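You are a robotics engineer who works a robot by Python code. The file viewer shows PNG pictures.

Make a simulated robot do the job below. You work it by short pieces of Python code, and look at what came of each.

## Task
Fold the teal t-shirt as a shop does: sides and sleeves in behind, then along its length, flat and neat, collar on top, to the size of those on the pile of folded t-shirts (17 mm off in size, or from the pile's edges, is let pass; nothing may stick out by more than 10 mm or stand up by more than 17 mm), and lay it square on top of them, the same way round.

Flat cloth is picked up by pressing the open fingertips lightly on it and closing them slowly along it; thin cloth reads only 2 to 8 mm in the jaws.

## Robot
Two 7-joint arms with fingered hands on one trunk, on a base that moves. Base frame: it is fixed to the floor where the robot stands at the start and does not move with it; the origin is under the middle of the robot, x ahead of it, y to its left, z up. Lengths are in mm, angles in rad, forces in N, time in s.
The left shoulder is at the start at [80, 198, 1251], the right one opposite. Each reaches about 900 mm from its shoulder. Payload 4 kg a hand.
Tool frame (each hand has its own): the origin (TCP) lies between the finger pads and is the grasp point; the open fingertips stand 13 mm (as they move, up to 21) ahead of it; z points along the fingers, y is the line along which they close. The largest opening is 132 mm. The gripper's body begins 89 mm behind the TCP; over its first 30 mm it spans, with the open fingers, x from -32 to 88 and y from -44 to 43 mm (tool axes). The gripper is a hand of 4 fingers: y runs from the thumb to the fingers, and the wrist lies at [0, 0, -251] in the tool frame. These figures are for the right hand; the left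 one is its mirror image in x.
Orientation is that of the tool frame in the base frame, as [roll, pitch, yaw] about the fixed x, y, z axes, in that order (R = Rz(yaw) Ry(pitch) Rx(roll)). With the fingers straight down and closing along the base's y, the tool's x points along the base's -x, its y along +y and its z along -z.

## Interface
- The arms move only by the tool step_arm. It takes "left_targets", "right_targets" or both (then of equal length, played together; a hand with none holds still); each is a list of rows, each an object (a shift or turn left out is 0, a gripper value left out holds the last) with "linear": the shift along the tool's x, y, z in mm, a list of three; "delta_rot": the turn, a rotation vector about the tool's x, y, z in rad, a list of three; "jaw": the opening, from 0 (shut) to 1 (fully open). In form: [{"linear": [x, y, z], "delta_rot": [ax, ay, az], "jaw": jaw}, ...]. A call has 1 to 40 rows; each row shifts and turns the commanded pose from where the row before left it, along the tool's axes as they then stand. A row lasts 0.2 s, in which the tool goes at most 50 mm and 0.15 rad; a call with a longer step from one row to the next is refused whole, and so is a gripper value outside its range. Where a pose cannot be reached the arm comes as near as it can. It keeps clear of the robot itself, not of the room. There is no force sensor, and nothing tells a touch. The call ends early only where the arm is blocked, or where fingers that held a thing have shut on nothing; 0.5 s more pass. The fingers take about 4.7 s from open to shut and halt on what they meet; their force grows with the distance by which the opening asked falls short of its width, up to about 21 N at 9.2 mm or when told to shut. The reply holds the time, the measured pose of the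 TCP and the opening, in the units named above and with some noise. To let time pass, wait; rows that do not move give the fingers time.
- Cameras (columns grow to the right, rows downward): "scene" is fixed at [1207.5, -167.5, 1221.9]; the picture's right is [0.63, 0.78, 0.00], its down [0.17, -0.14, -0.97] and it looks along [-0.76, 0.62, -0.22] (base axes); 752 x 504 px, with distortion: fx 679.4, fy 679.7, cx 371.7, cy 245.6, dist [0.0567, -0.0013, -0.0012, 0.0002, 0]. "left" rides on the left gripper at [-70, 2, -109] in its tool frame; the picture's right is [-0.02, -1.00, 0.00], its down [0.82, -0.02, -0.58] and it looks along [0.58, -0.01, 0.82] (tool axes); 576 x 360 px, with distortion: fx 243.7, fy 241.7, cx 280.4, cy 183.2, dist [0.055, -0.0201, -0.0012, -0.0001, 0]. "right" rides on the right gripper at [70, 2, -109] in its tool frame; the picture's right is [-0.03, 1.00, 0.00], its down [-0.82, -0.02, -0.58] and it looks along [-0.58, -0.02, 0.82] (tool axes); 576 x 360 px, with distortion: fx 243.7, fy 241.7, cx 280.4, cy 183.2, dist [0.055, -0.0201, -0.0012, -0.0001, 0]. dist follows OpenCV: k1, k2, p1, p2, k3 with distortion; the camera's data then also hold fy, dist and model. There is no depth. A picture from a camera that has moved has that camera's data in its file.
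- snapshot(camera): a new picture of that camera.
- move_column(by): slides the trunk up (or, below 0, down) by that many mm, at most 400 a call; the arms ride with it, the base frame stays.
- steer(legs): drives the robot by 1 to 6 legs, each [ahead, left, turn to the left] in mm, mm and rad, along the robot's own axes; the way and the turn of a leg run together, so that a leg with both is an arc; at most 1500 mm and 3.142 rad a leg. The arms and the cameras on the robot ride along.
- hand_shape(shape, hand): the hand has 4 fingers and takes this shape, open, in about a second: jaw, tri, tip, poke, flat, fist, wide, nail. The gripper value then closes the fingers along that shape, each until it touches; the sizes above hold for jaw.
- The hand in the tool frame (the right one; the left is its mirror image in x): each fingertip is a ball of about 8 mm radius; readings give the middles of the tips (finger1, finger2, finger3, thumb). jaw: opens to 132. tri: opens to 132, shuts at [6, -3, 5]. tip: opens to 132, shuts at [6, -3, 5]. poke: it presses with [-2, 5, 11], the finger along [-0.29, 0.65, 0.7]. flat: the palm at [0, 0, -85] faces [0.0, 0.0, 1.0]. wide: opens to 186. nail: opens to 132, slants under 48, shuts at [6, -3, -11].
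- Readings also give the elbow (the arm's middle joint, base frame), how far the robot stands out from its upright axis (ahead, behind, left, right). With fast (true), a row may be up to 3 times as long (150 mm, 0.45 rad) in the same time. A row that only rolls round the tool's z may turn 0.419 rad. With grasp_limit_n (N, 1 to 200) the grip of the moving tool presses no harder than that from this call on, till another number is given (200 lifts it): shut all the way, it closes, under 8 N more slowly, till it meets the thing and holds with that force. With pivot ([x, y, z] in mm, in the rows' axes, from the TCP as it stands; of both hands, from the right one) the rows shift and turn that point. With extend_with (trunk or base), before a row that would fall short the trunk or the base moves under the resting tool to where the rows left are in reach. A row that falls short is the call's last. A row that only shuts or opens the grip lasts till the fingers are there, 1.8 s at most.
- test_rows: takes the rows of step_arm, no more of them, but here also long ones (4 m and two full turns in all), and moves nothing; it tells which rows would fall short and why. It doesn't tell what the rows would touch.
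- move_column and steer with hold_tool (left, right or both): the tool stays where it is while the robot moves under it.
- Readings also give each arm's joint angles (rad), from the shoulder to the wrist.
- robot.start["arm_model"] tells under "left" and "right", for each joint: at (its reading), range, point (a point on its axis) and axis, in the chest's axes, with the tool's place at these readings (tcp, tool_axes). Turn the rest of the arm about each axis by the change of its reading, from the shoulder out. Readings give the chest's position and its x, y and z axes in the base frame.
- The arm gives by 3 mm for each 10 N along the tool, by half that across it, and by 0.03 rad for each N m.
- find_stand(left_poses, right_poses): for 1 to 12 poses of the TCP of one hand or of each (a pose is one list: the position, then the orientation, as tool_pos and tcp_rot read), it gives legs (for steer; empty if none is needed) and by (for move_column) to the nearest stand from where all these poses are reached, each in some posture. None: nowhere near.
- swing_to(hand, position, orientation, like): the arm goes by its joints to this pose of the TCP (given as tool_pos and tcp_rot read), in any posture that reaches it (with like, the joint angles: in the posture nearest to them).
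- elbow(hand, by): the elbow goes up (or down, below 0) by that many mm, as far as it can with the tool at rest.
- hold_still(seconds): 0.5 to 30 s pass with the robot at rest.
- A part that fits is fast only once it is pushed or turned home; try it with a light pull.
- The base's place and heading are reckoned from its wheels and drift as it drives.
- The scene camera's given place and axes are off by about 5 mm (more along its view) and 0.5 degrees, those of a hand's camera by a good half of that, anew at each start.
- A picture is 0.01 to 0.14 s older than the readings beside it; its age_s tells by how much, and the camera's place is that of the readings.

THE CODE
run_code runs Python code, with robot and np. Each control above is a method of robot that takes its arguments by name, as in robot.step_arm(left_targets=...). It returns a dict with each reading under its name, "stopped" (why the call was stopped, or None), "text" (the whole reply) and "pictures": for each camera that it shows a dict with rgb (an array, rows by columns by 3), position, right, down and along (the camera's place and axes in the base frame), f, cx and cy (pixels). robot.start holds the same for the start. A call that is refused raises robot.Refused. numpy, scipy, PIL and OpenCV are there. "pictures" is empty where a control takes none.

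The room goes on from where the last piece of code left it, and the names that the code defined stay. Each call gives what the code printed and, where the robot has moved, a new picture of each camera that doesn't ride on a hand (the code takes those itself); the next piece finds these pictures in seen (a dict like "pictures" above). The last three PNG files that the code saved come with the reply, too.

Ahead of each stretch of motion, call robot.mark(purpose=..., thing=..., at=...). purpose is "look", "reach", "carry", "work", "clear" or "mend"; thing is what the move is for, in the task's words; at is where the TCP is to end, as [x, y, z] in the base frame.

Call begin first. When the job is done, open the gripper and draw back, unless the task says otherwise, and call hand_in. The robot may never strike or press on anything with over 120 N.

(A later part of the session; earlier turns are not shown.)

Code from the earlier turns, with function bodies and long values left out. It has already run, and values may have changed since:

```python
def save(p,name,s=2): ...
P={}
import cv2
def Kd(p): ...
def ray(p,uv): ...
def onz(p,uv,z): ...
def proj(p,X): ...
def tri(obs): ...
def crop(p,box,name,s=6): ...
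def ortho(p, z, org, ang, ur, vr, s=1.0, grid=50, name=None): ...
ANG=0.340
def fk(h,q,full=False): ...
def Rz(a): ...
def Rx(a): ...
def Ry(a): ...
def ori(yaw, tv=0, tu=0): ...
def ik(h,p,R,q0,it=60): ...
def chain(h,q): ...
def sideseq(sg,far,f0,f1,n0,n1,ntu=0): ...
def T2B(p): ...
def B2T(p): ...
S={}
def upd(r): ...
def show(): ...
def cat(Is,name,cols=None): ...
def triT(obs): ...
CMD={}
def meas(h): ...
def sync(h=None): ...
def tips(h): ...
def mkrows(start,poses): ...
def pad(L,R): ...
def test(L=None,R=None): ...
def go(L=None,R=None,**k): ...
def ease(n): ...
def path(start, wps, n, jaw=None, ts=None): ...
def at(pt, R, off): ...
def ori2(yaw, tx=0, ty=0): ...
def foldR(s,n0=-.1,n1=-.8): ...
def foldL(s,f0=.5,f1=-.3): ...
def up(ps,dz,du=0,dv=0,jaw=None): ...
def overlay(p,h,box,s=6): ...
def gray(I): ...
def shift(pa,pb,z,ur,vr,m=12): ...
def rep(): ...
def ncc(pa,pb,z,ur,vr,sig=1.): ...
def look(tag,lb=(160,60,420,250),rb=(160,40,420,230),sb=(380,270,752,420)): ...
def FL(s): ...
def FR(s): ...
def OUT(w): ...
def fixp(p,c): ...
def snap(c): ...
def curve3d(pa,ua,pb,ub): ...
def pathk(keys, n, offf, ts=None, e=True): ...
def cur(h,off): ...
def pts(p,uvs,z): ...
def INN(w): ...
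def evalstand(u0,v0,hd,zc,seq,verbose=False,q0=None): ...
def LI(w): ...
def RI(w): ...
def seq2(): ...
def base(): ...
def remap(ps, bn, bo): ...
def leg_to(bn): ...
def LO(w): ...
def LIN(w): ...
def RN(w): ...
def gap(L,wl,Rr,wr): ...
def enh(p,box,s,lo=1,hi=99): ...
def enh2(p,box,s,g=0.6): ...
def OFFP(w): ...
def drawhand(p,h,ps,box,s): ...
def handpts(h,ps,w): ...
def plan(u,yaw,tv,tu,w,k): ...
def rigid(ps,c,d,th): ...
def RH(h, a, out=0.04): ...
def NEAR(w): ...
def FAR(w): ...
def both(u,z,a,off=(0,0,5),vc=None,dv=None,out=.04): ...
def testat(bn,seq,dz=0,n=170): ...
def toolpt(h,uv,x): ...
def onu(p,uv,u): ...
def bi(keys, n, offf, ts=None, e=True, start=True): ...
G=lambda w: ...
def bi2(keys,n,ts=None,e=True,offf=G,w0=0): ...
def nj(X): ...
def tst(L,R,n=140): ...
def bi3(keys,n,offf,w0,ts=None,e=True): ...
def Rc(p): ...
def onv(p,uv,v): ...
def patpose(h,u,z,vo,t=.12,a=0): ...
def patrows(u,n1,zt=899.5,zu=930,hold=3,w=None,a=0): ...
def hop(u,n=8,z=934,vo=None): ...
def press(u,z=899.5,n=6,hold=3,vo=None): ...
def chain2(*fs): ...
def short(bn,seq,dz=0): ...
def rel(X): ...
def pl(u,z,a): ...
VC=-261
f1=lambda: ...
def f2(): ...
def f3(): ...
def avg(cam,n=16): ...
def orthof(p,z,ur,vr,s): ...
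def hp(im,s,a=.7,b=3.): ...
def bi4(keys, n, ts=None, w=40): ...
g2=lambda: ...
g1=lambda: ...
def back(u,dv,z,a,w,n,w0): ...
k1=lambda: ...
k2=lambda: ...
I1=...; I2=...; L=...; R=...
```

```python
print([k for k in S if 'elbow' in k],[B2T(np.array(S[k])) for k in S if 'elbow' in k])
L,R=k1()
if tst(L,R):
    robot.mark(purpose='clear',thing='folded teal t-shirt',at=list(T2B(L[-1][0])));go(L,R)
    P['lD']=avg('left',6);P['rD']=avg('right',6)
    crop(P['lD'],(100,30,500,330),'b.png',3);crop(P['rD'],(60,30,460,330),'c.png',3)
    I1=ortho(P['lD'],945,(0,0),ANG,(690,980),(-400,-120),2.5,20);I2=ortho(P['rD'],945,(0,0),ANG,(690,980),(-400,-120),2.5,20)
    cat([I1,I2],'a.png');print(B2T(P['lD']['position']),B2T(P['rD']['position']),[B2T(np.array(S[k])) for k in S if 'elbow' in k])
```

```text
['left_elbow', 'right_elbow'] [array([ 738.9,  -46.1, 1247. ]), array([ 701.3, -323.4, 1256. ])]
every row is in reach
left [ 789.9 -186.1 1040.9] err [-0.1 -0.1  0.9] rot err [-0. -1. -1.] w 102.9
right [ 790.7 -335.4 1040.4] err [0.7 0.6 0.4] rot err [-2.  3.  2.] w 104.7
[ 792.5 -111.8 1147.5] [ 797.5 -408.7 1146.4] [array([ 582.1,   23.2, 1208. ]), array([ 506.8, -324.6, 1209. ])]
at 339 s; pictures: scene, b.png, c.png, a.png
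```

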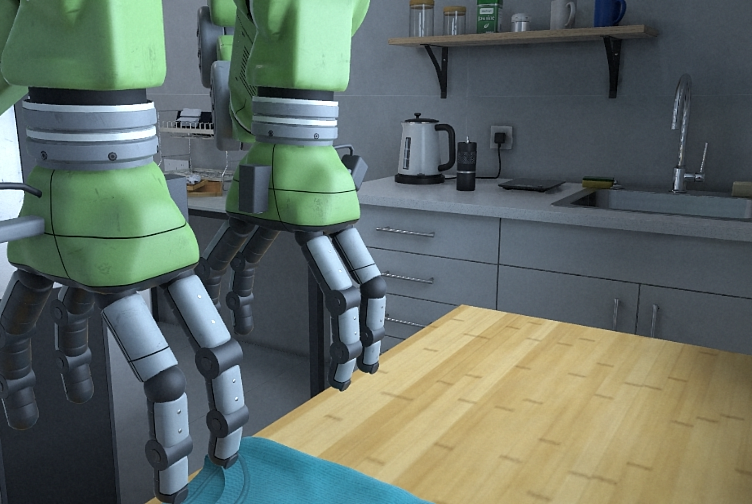

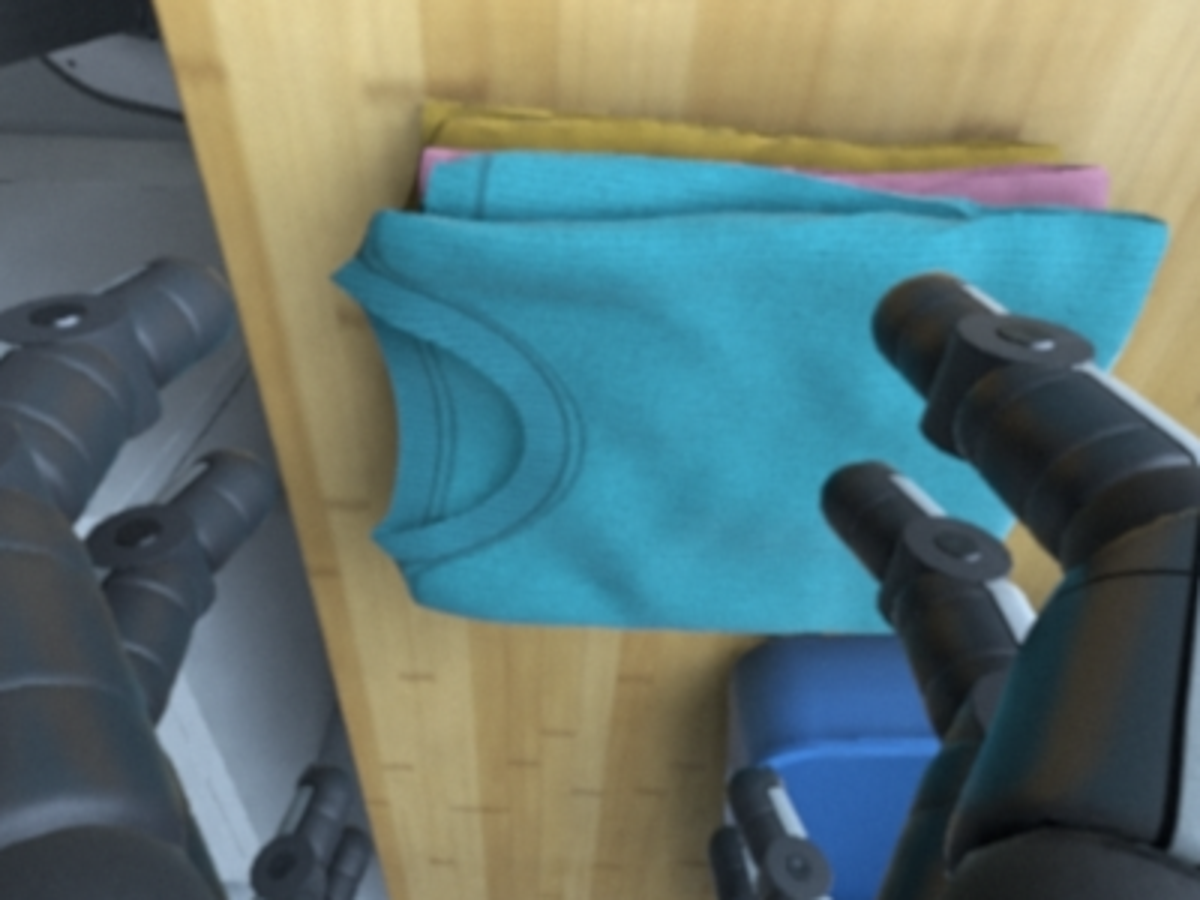

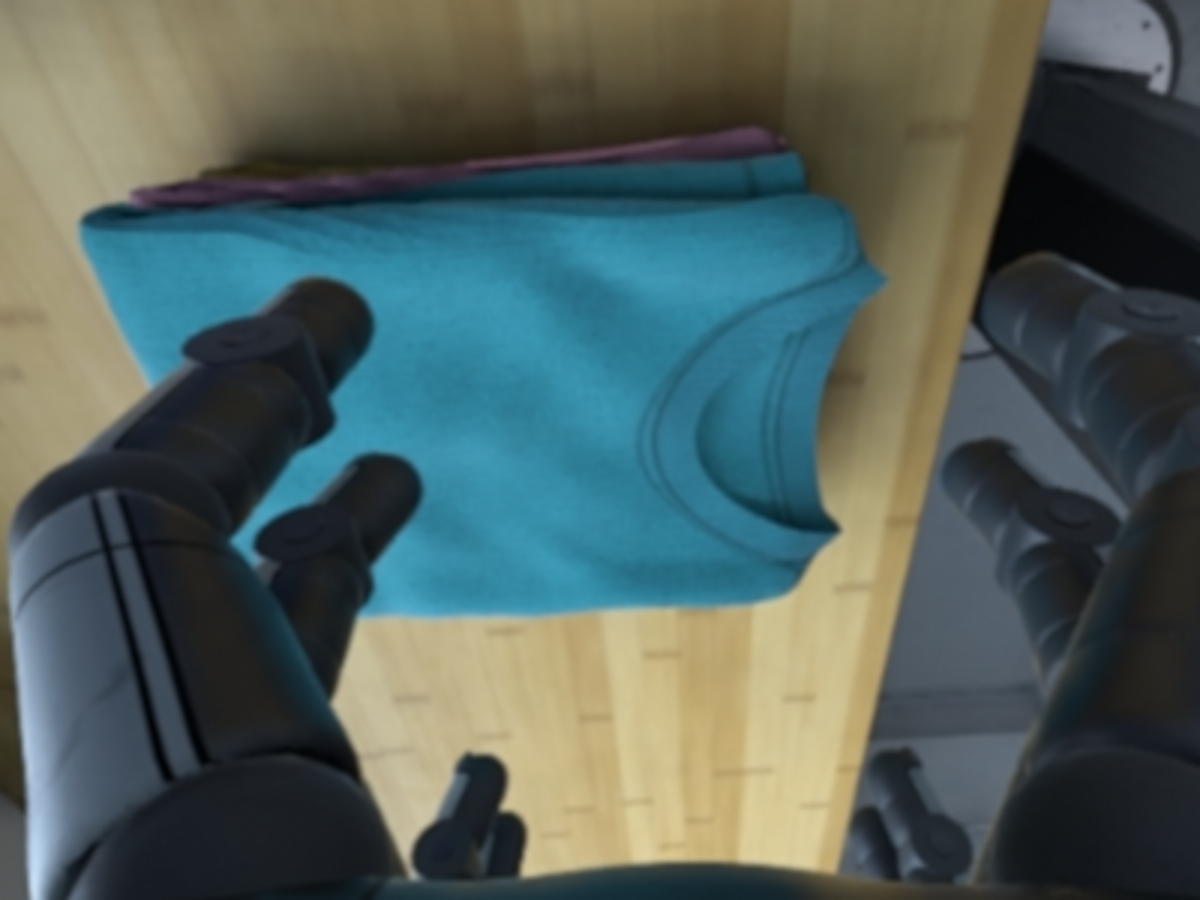

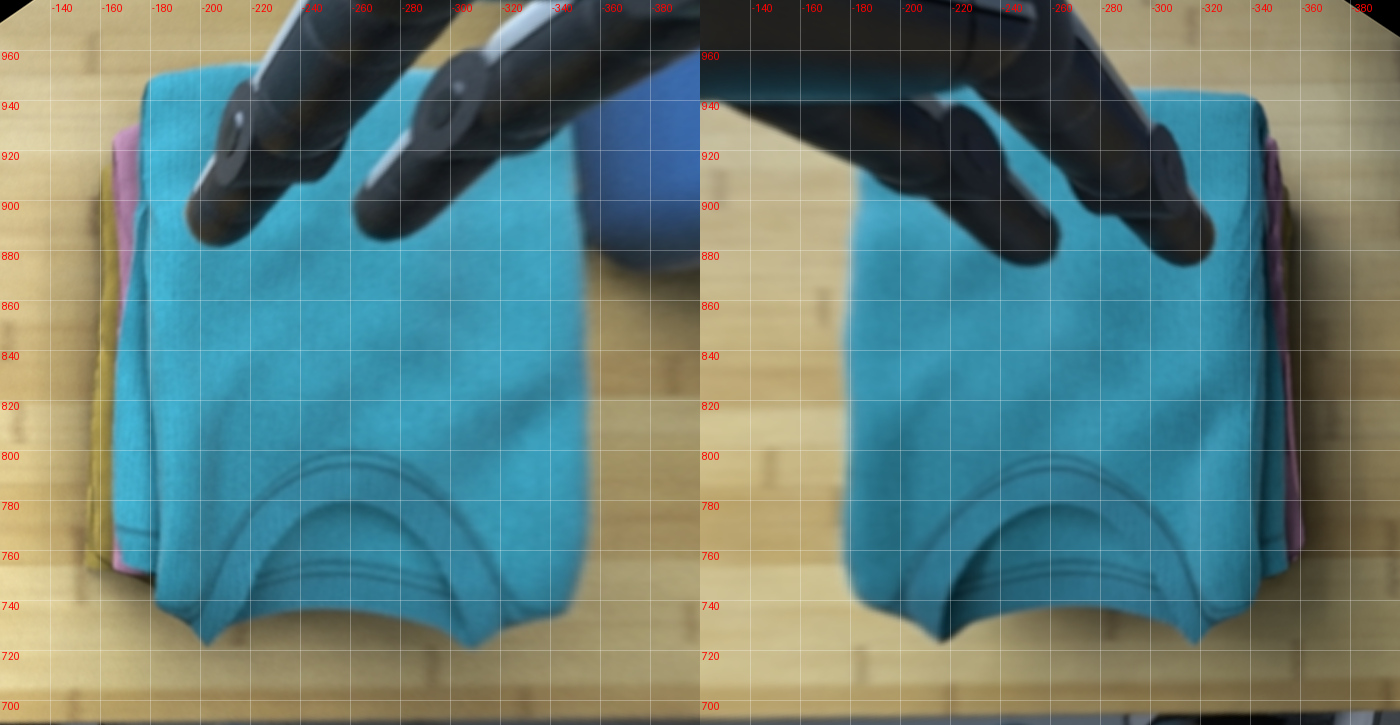

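```python
P['lD']=avg('left',16);P['rD']=avg('right',16)
def strip(p,z,vr,ur=(715,965),s=5):
    I=ortho(p,z,(0,0),ANG,ur,vr,s,10);return I
cat([strip(P['lD'],945,(-200,-150)),strip(P['lD'],933,(-200,-150)),strip(P['lC'],933,(-200,-150)),strip(P['rD'],950,(-370,-320)),strip(P['rD'],933,(-370,-320)),strip(P['rC'],933,(-370,-320))],'a.png')
l,r=P['lD'],P['rD']
def q(x,y,o):return(o[0]+x/3,o[1]+y/3)
for n,a,b in[('left collar tip',(333,276),(839,531)),('right collar tip',(372,538),(887,279)),('collar front inner',(523,440),(698,437)),('collar front seam',(586,430),(640,440)),('back collar edge',(399,440),(818,430))]:
    print(n,triT([(l,q(*a,(100,30))),(r,q(*b,(60,30)))]))
print(list(P.keys()))
```

```text
left collar tip (array([ 719.6, -206.7,  935.5]), [0.0, 0.0])
right collar tip (array([ 719.7, -315.3,  939.4]), [0.2, 0.2])
collar front inner (array([ 778.2, -261.5,  942.2]), [1.1, 1.1])
collar front seam (array([ 799. , -258.6,  938.4]), [2.0, 2.0])
back collar edge (array([ 736.1, -263. ,  943.6]), [0.1, 0.1])
['left', 'right', 'scene', 'right2', 'right3', 'left3', 'l4', 'r4', 'l5', 'r5', 'l6', 'r6', 'l7', 'r7', 's7', 'l8', 'r8', 's8', 'l9', 'r9', 's9', 'l10', 'r10', 's10', 'l11', 'r11', 's11', 's12a', 'r12a', 'l12', 'r12', 's12', 'l13', 'r13', 's13', 'l14', 'r14', 's14', 'l15', 'r15', 's15', 'l16', 'r16', 's16', 'l17', 'r17', 's17', 'l18', 'r18', 's18', 'l19', 'r19', 's19', 'l20', 'r20', 's20', 'l21', 'r21', 's21', 'l22', 'r22', 's22', 'l23', 'r23', 's23', 'l24', 'r24', 's24', 'l25', 'r25', 's25', 'l26', 'r26', 's26', 'l27', 'r27', 's27', 'l28', 'r28', 's28', 'l29', 'r29', 's29', 'l30', 'r30', 's30', 'l31', 'r31', 's31', 'l32', 'r32', 's32', 'r33a', 'l33', 'r33', 's33', 'l34', 'r34', 's34', 'l35', 'r35', 's35', 'l36', 'r36', 's36', 'l60', 'r60', 's60', 'l61', 'r61',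 's61', 'l62', 'r62', 's62', 'l63', 'r63', 's63', 'l64', 'r64', 's64', 'l65', 'r65', 's65', 'l66', 'r66', 's66', 'l67', 'r67', 's67', 'l68', 'r68', 's68', 'l69', 'r69', 's69', 'l70', 'r70', 's70', 'l71', 'r71', 's71', 'l72', 'r72', 's72', 'l73', 'r73', 's73', 'l74', 'r74', 's74', 'l75', 'r75', 's75', 'l76', 'r76', 's76', 'l77', 'r77', 's77', 'l78', 'r78', 's78', 'l79', 'r79', 's79', 'l80', 'r80', 's80', 'l81', 'r81', 's81', 'l82', 'r82', 's82', 'l83', 'r83', 's83', 'l84', 'r84', 's84', 'l85', 'r85', 's85', 'l86', 'r86', 's86', 'l87', 'r87', 's87', 'l88', 'r88', 's88', 'l89', 'r89', 's89', 'l90', 'r90', 's90', 'l91', 'r91', 's91', 'l92', 'r92', 's92', 'l93', 'r93', 's93', 'lA', 'rA', 'lB', 'rB', 'l94', 'r94', 's94', 'l95', 'r95', 's95', 'lC', 'rC', 'lD', 'rD']
at 339 s; pictures: a.png
```

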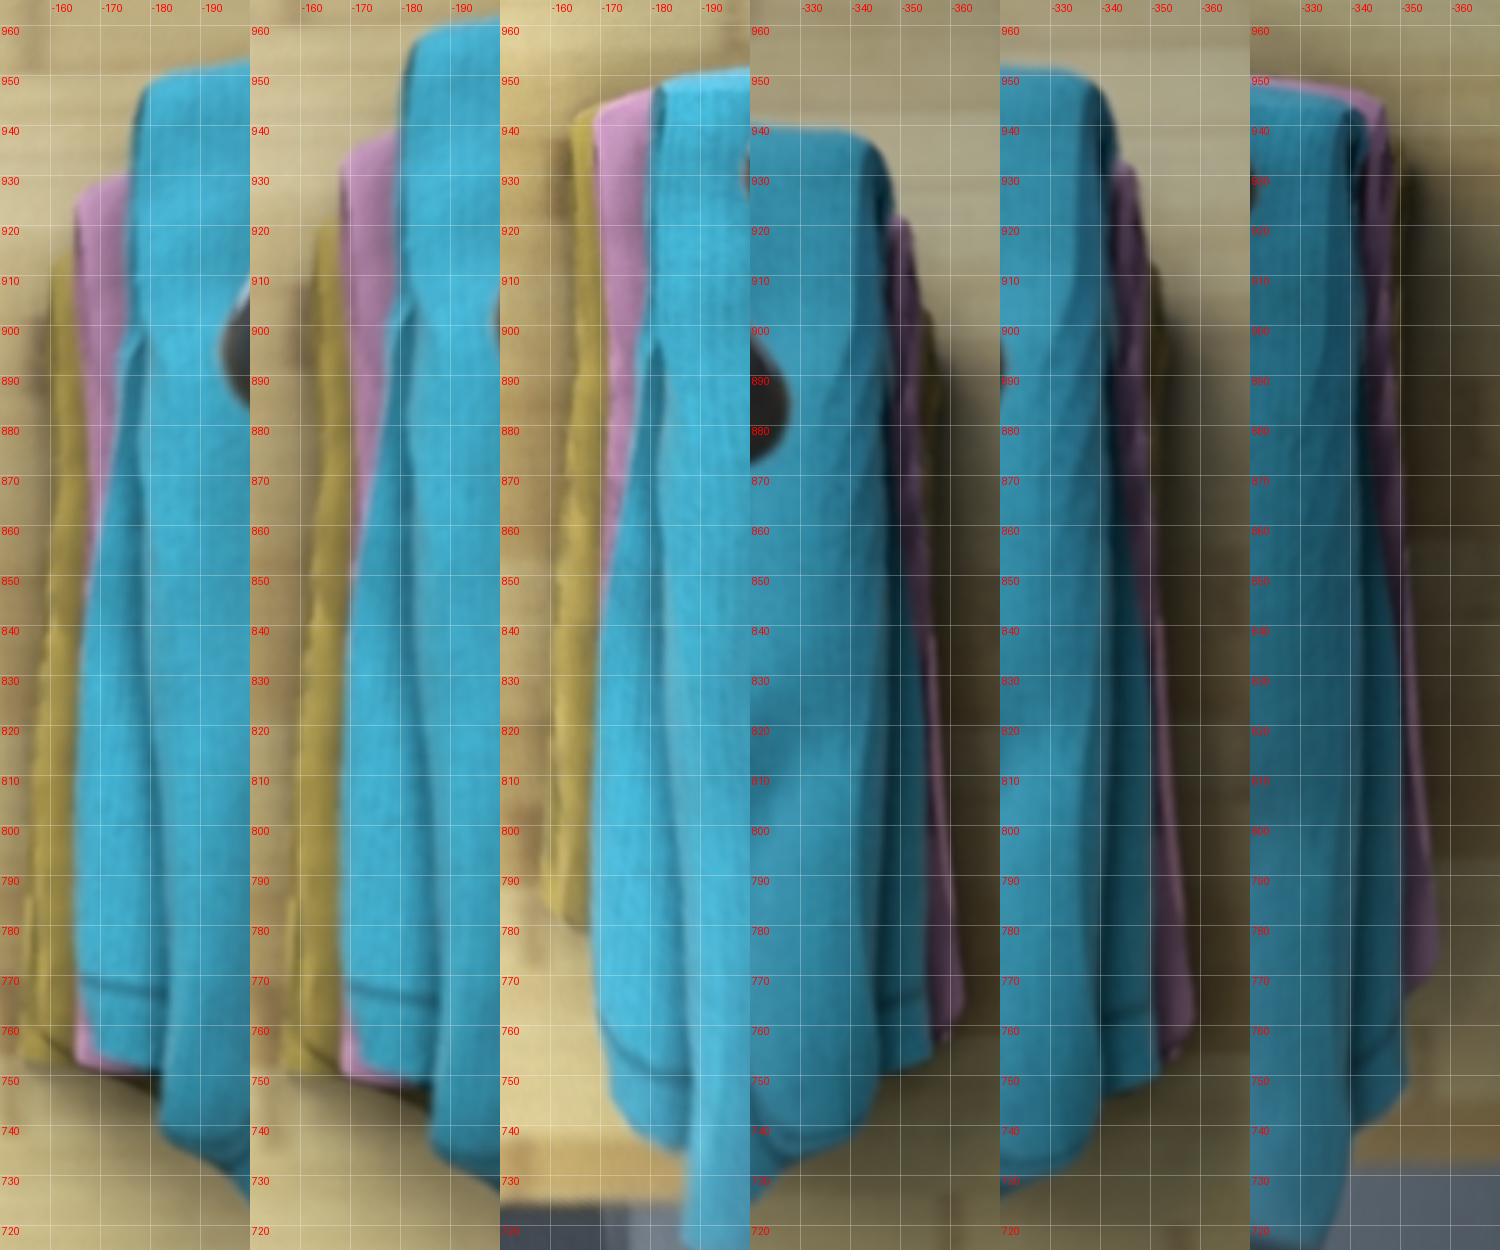

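```python
def stitch(p,z,v,ur=(735,790)):
    im=orthof(p,z,ur,(v-.75,v+.75),4).mean(1);g=im[:,1]+im[:,2];g=cv2.GaussianBlur(g[:,None],(0,0),2)[:,0]-cv2.GaussianBlur(g[:,None],(0,0),14)[:,0]
    return g
Is=[]
for z in(932,938,944,950):
    Is.append([ortho(P[k],z,(0,0),ANG,(715,800),(-205,-155),5,10) for k in('lA','lC','lD')])
cat([Is[i][j] for i in(0,1) for j in range(3)]+[Is[i][j] for i in(2,3) for j in range(3)],'a.png',6)
cat([ortho(P[k],884,(0,0),ANG,(640,860),(-170,-50),3,20) for k in('lA','lC','lD')],'b.png')
crop(P['lD'],(200,50,380,140),'c.png',8)
```

```text
at 339 s; pictures: a.png, b.png, c.png
```

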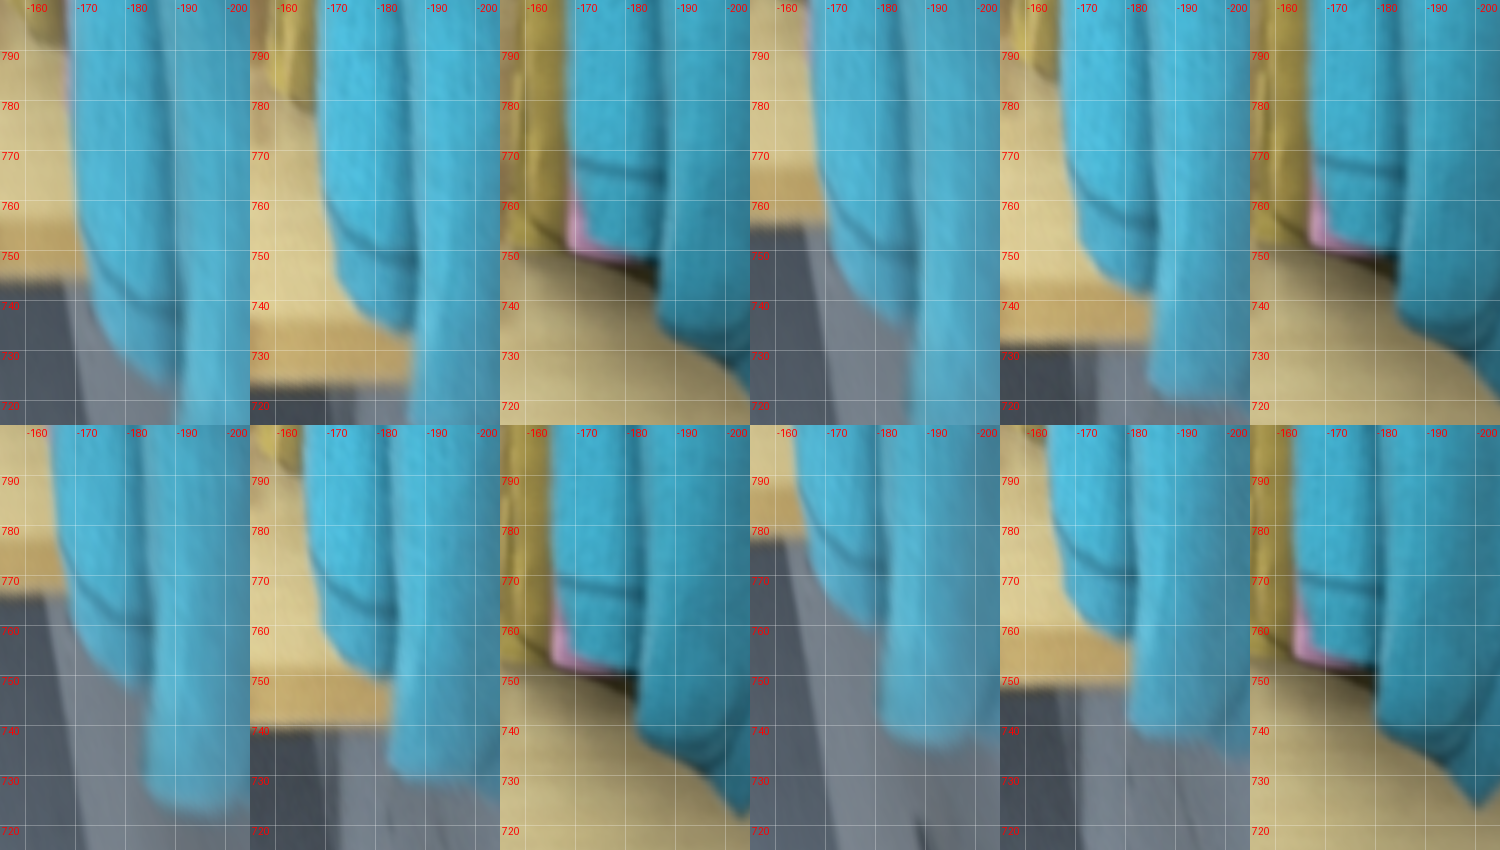

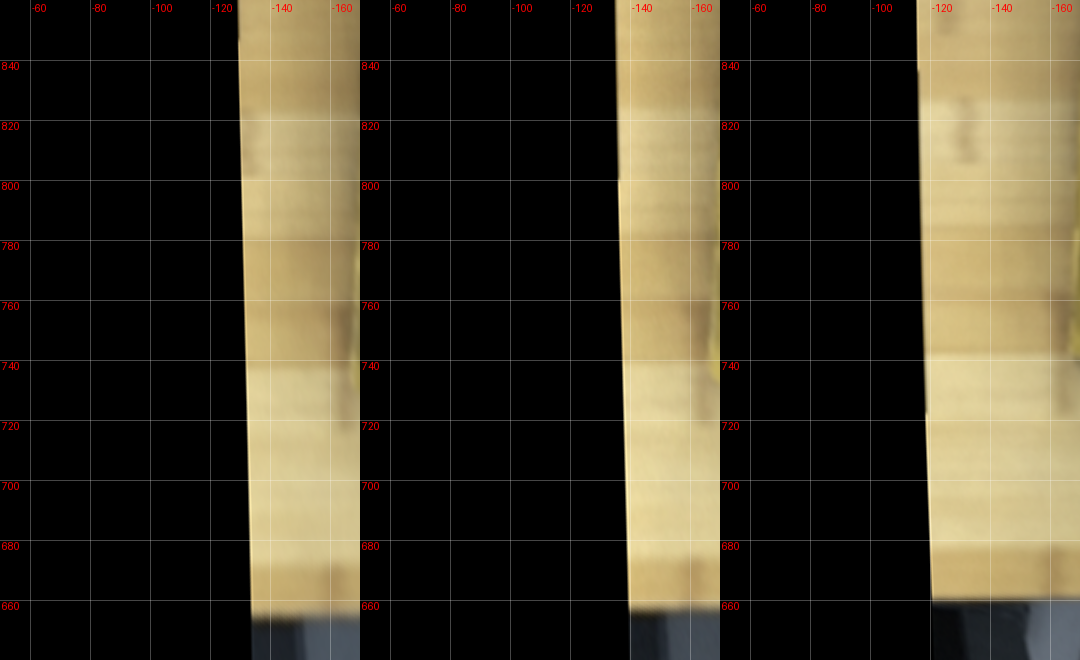

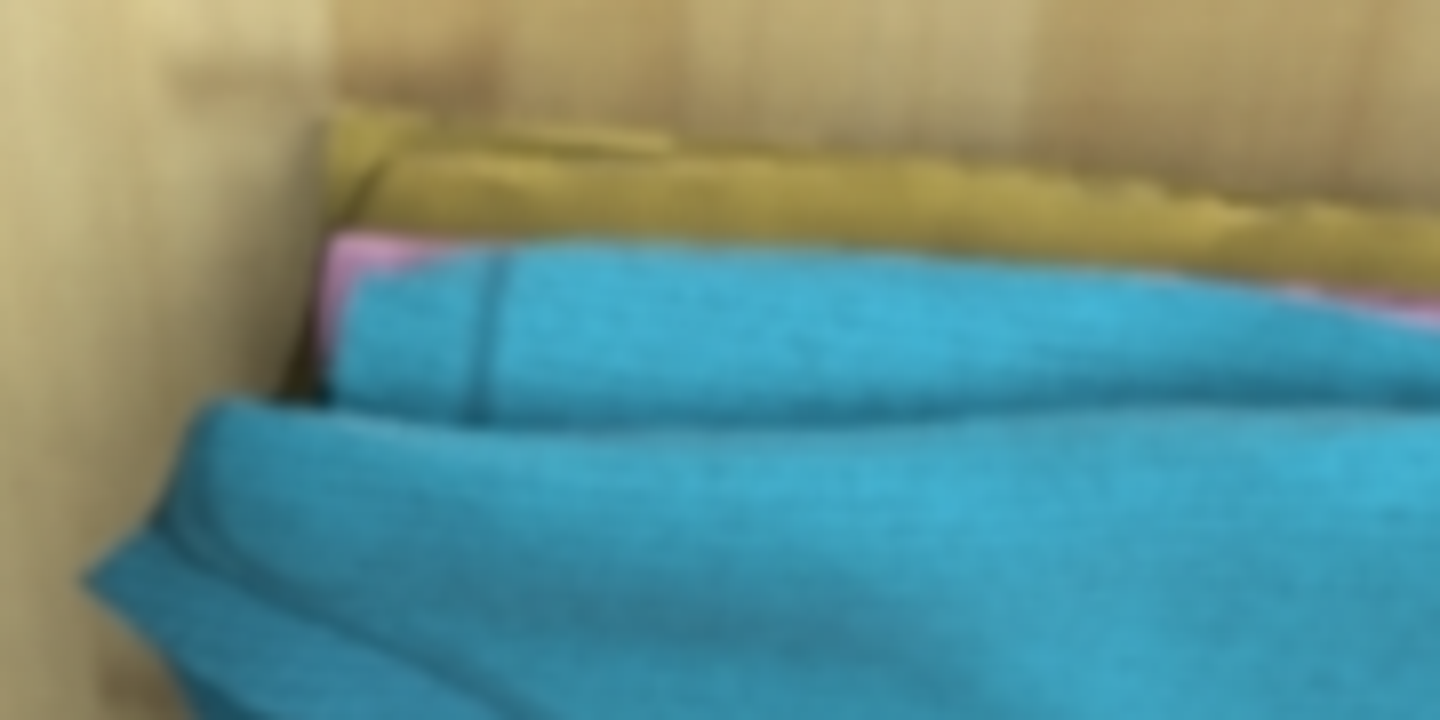

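```python
print('basin rim corner',pts(P['lD'],[(349,281),(346,270),(343,255)],960),pts(P['lD'],[(343,255)],890))
INN={'left':(18,0,5),'right':(-18,0,5)}
def side(keys,n,w0,ts=None,e=True,out=.15,jaw=True):
    # keys[h]: list of (u,v,z,opening) for the middle of the two inner tips
    o={}
    for h in('left','right'):
        if h not in keys:o[h]=[CMD[h]+(None,)]*n;continue
        K=[(cur(h,INN[h]),CMD[h][1],w0)]+[(k[:3],RH(h,0,out),k[3]) for k in keys[h]]
        o[h]=pathk(K,n,lambda w:INN[h],ts,e)
        if not jaw:o[h]=nj(o[h])
    return o['left'],o['right']
s1=lambda:side({'left':[(790,-154,985,45),(790,-152,933,24)],'right':[(790,-365,985,45),(790,-367,936,24)]},17,105,ts=[0,.62,1],e=False)
s2=lambda:side({'left':[(790,-158.5,932.5,24),(790,-170,942,24)],'right':[(790,-361,936,24),(790,-354,944,24)]},8,24,ts=[0,.3,1],jaw=False)
L,R=chain2(s1,s2);tst(L,R)
for a,b in list(zip(L,R))[::2]:
    print(np.round(a[0]+a[1]@np.array(INN['left'])),np.round(b[0]+b[1]@np.array(INN['right'])),a[2] and round(a[2]))
Q,rr=handpts('right',R[16][:2],24);m=Q[:,2]<985;print('right hand low points: u max',(Q[m,0]+rr[m]).max(),'v min',(Q[m,1]-rr[m]).min())
```

```text
basin rim corner [[ 882.9 -418.6]
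 [ 874.5 -393.7]
 [ 865.3 -362.8]] [[ 892.5 -456.6]]
every row is in reach
[ 790. -197. 1033.] [ 790. -325. 1032.] 98
[ 790. -183. 1025.] [ 790. -338. 1025.] 85
[ 790. -171. 1016.] [ 790. -349. 1016.] 72
[ 790. -162. 1006.] [ 790. -357. 1005.] 61
[ 790. -156.  994.] [ 790. -363.  994.] 52
[ 790. -154.  982.] [ 790. -365.  982.] 43
[ 790. -153.  968.] [ 790. -366.  968.] 36
[ 790. -152.  951.] [ 790. -367.  953.] 29
[ 790. -152.  933.] [ 790. -367.  936.] 24
[ 790. -156.  933.] [ 790. -363.  936.] None
[ 790. -162.  933.] [ 790. -358.  937.] None
[ 790. -167.  938.] [ 790. -355.  940.] None
[ 790. -170.  942.] [ 790. -354.  944.] None
right hand low points: u max 852.72 v min -419.6193510319567
at 339 s; pictures: scene
```

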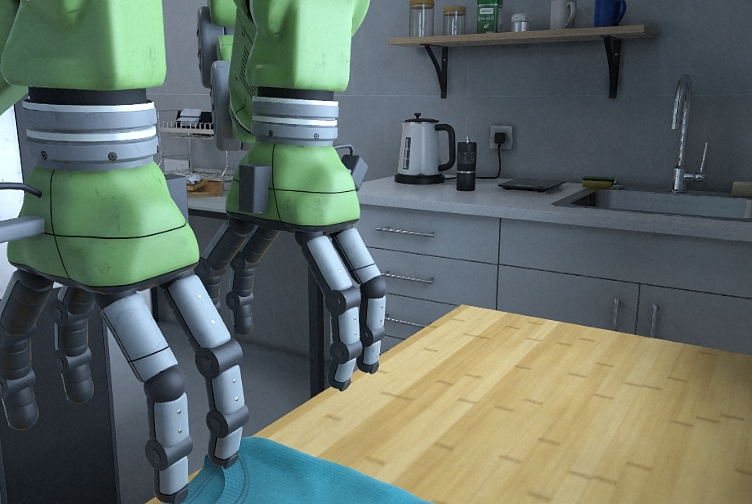

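```python
L,R=s1()
robot.mark(purpose='reach',thing='side edges of the folded teal t-shirt',at=list(T2B(L[-1][0])))
go(L,R);rep()
P['lE']=avg('left',6);P['rE']=avg('right',6);P['sE']=snap('scene')
crop(P['lE'],(100,80,500,360),'a.png',3);crop(P['rE'],(80,80,480,360),'b.png',3);print(B2T(P['lE']['position']),B2T(P['rE']['position']))
```

```text
left [ 789.4 -134.   935.7] err [-0.6 -0.6  0.4] rot err [ 3. -0.  1.] w 25.2
right [ 789.8 -384.9  938.6] err [-0.2  0.6  0.3] rot err [2. 4. 1.] w 22.6
left [[-17.8, 18.2, 4.0], [17.9, 17.7, 3.8], [17.9, -18.2, 4.2], [-19.0, -18.9, 4.3]] 
 [[ 771.2 -117.   929.1]
 [ 771.7 -152.3  934.6]
 [ 807.6 -152.3  934.2]
 [ 808.3 -115.8  928.7]]
right [[18.2, 16.8, 4.4], [-17.5, 17.2, 4.1], [-18.1, -17.0, 3.9], [17.6, -18.5, 5.5]] 
 [[ 773.  -402.3  931.6]
 [ 772.6 -367.   937.3]
 [ 806.8 -366.4  937.4]
 [ 808.3 -401.5  930.4]]
[ 786.6  -48.8 1033.8] [ 791.2 -469.9 1035.8]
at 342 s; pictures: scene, a.png, b.png
```

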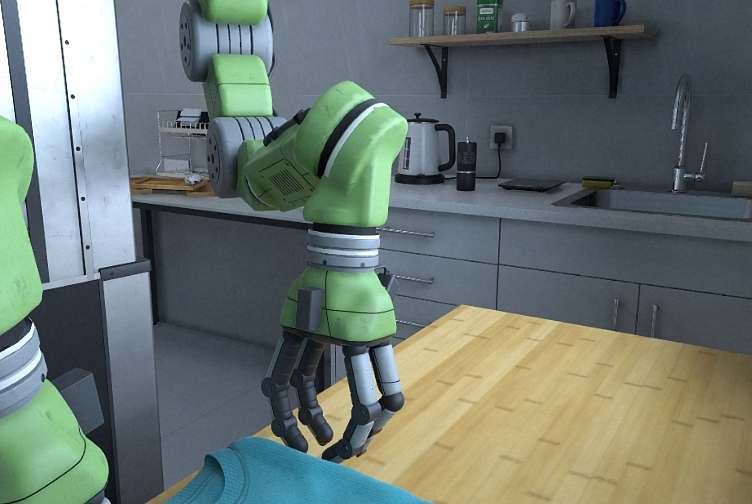

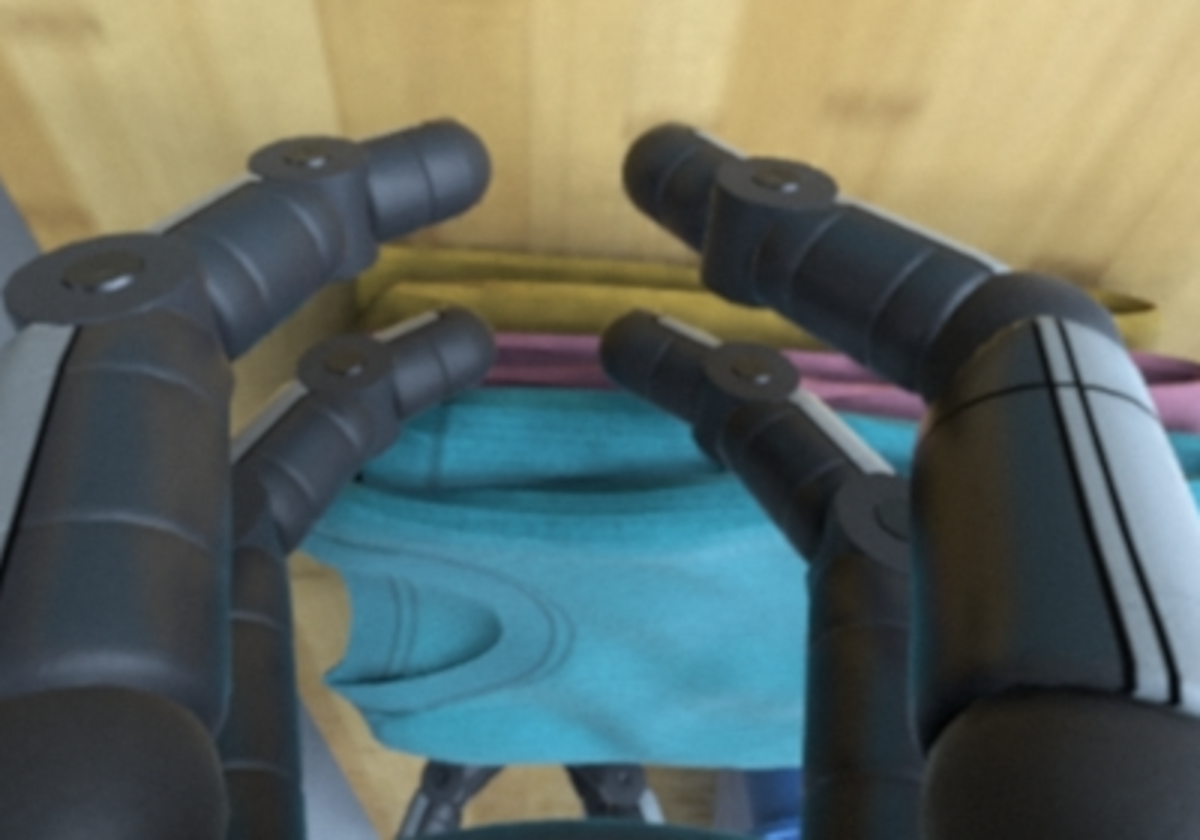

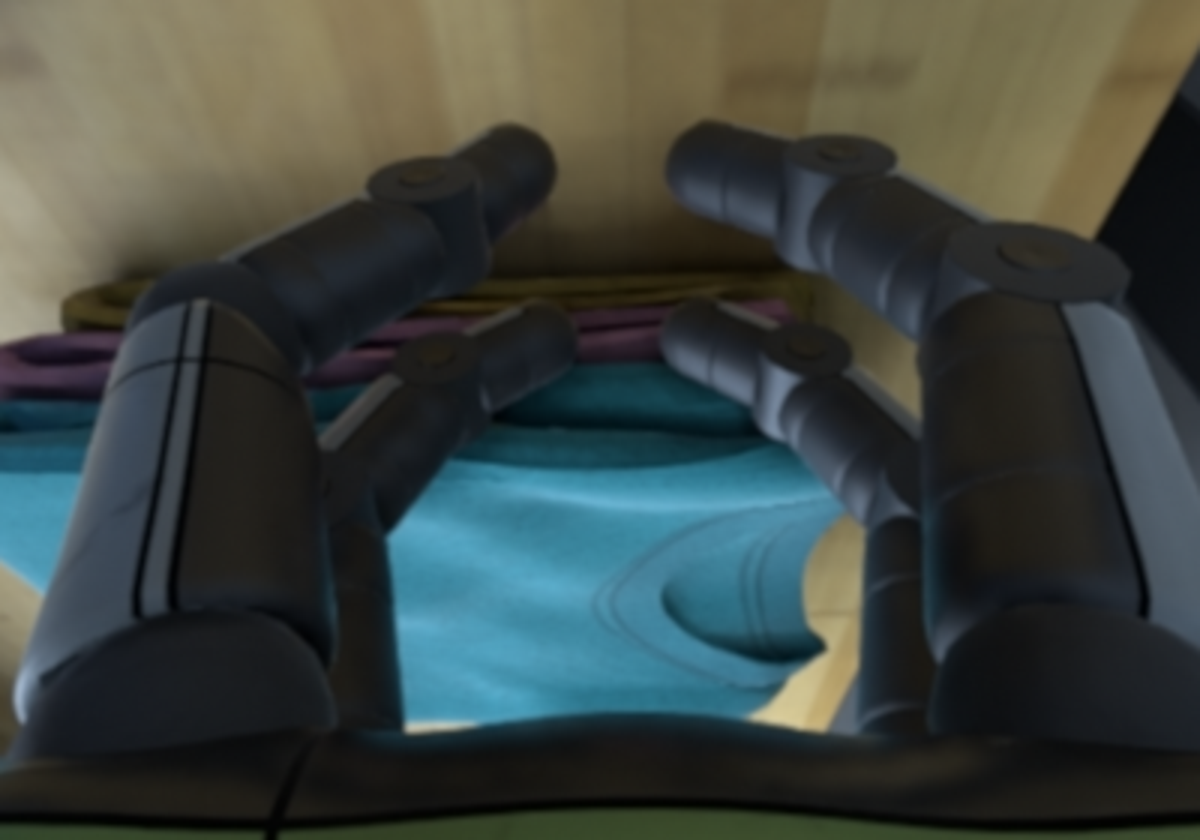

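```python
import matplotlib;matplotlib.use('Agg');import matplotlib.pyplot as plt
def rayuv(p,uv):
    c=B2T(p['position']);a=pts(p,[uv],884)[0];return c,np.array([a[0],a[1],884.])
def prof(p,u,z,vr):
    im=orthof(p,z,(u-4,u+4),vr,4).mean(0);vs=np.arange(vr[1],vr[0],-.25);return vs,im
fig,ax=plt.subplots(2,2,figsize=(16,9))
for j,(ks,vr) in enumerate([(('lD','lE'),(-205,-150)),(('rD','rE'),(-372,-317))]):
    for i,k in enumerate(ks):
        vs,im=prof(P[k],790,940,vr)
        for c,col in enumerate('rgb'):ax[i,j].plot(vs,im[:,c],col)
        ax[i,j].set_title(k);ax[i,j].grid();ax[i,j].set_xticks(np.arange(vr[0],vr[1],4));ax[i,j].invert_xaxis()
plt.tight_layout();plt.savefig('a.png',dpi=90);plt.close()
crop(P['lE'],(200,150,380,290),'b.png',7);crop(P['rE'],(200,150,380,290),'c.png',7)
```

```text
Traceback (most recent call last):
  File "code158", line 1, in <module>
    import matplotlib;matplotlib.use('Agg');import matplotlib.pyplot as plt
    ^^^^^^^^^^^^^^^^^
ModuleNotFoundError: No module named 'matplotlib'
at 342 s; pictures: none, as the robot has not moved
```

```python
cat([ortho(P['lD'],940,(0,0),ANG,(745,845),(-210,-150),6,10),ortho(P['lE'],940,(0,0),ANG,(745,845),(-210,-150),6,10),ortho(P['rD'],940,(0,0),ANG,(745,845),(-372,-312),6,10),ortho(P['rE'],940,(0,0),ANG,(745,845),(-372,-312),6,10),
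 ortho(P['rD'],940,(0,0),ANG,(745,845),(-200,-140),6,10),ortho(P['rE'],940,(0,0),ANG,(745,845),(-180,-120),6,10),ortho(P['lD'],940,(0,0),ANG,(745,845),(-390,-330),6,10),ortho(P['lE'],940,(0,0),ANG,(745,845),(-420,-360),6,10)],'a.png',4)
crop(P['lE'],(200,150,380,290),'b.png',7);crop(P['rE'],(200,150,380,290),'c.png',7)
```

```text
at 342 s; pictures: a.png, b.png, c.png
```

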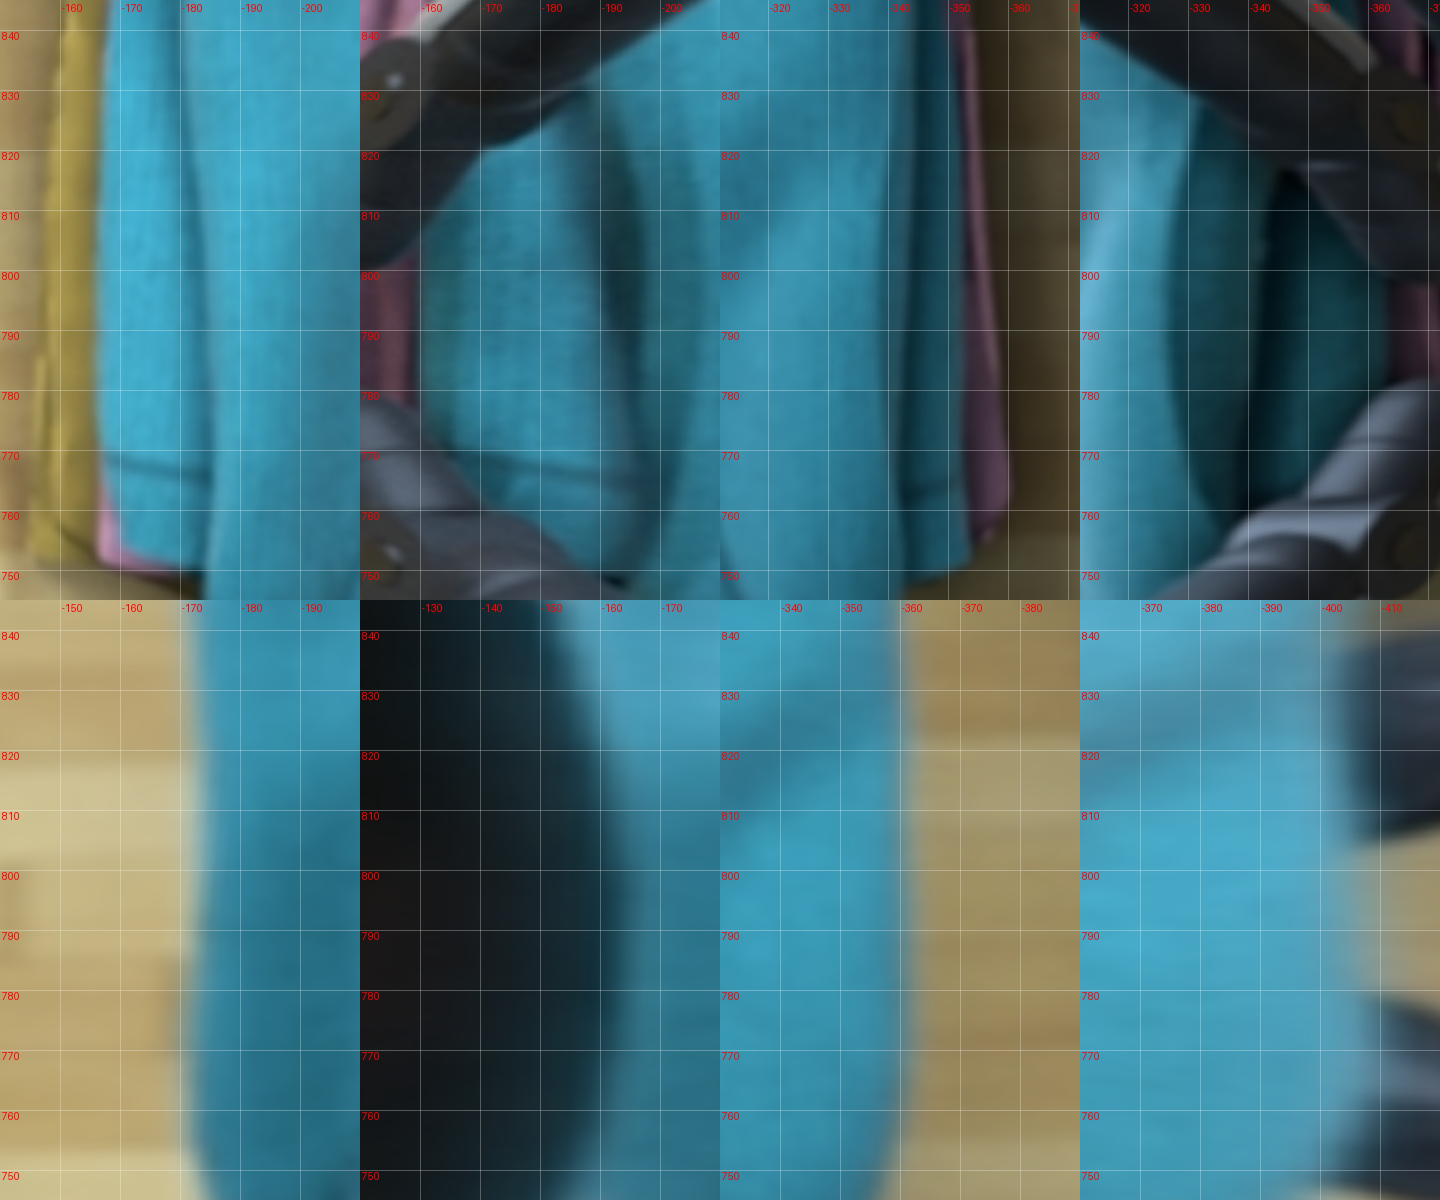

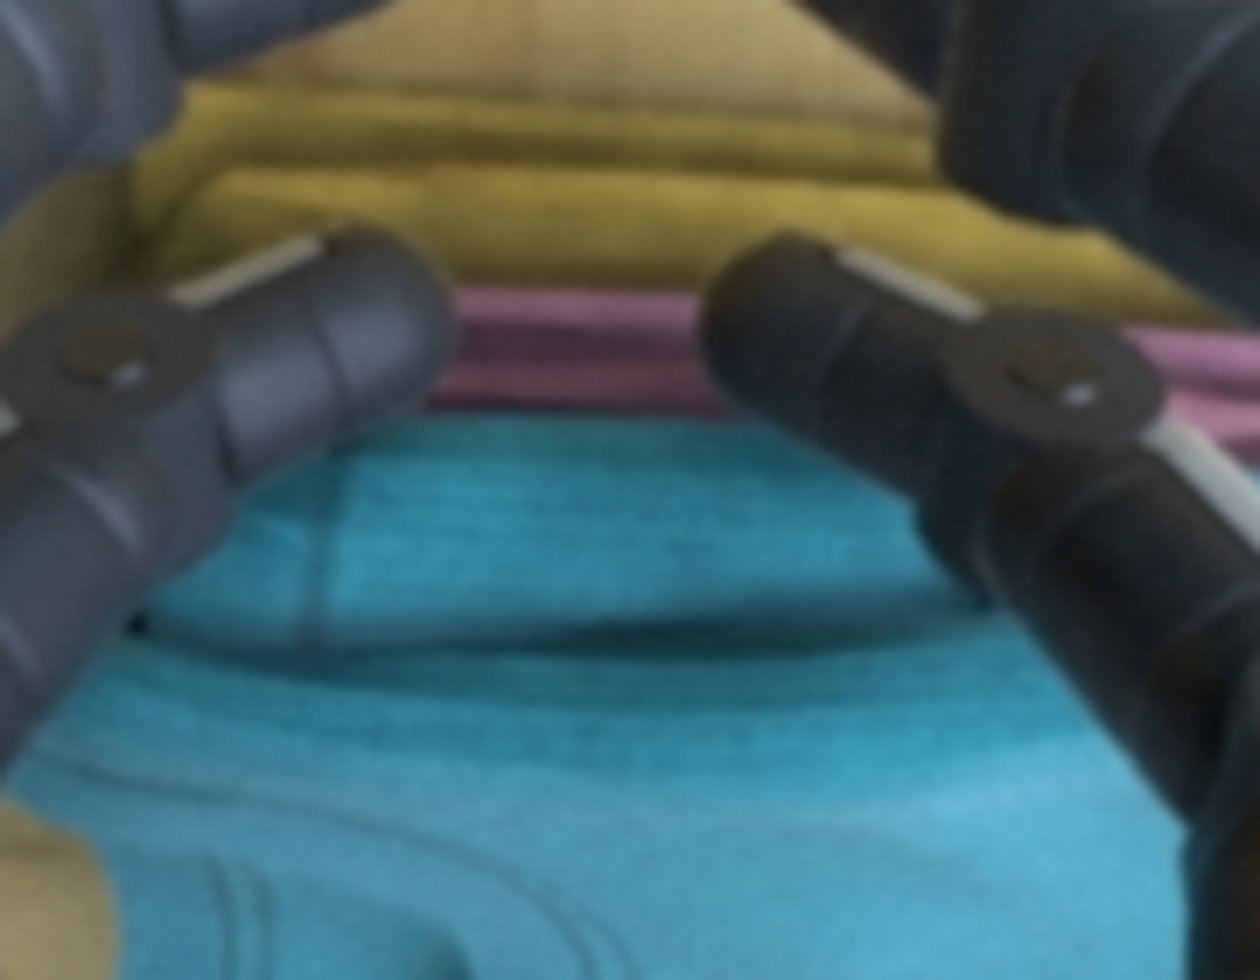

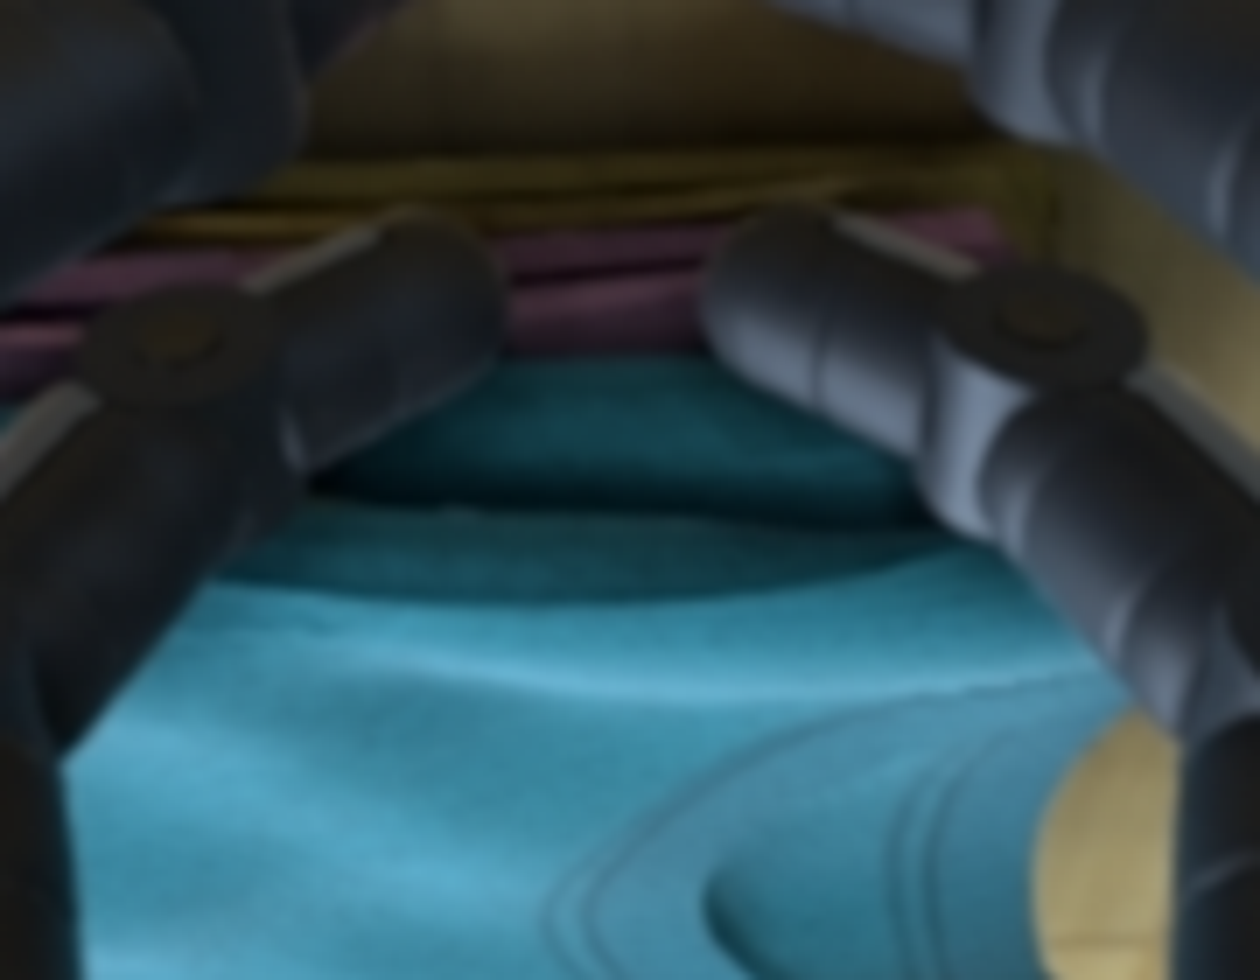

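```python
s2=lambda:side({'left':[(790,-159,932.5,24),(790,-173,941,24)],'right':[(790,-359,935,24),(790,-351,938,24)]},10,24,ts=[0,.3,1],jaw=False)
L,R=s2()
robot.mark(purpose='work',thing='tuck in the side folds of the teal t-shirt',at=list(T2B(L[-1][0])))
go(L,R);rep()
P['lF']=avg('left',6);P['rF']=avg('right',6);P['sF']=snap('scene')
crop(P['lF'],(100,80,500,360),'a.png',3);crop(P['rF'],(80,80,480,360),'b.png',3)
cat([ortho(P['lE'],945,(0,0),ANG,(715,845),(-270,-150),3,10),ortho(P['lF'],945,(0,0),ANG,(715,845),(-270,-150),3,10),ortho(P['rE'],945,(0,0),ANG,(715,845),(-372,-252),3,10),ortho(P['rF'],945,(0,0),ANG,(715,845),(-372,-252),3,10)],'c.png',4)
```

```text
left [ 790.1 -154.6  943.7] err [ 0.1 -0.2  0.4] rot err [ 3. -0.  1.] w 24.8
right [ 790.2 -369.5  940.4] err [0.2 0.1 0.1] rot err [2. 4. 2.] w 23.7
left [[-18.3, 20.1, 5.3], [17.8, 20.2, 5.2], [17.8, -19.7, 5.5], [-19.4, -20.4, 5.2]] 
 [[ 769.9 -137.3  935.8]
 [ 769.9 -173.   941.2]
 [ 809.8 -173.   940.9]
 [ 810.4 -136.2  935.7]]
right [[18.5, 21.0, 5.3], [-17.7, 20.5, 4.1], [-18.5, -19.9, 4.8], [17.7, -20.1, 5.1]] 
 [[ 769.2 -387.   932.4]
 [ 769.7 -351.4  939.1]
 [ 810.1 -350.4  938.4]
 [ 810.3 -386.2  932.6]]
at 345 s; pictures: scene, a.png, b.png, c.png
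```

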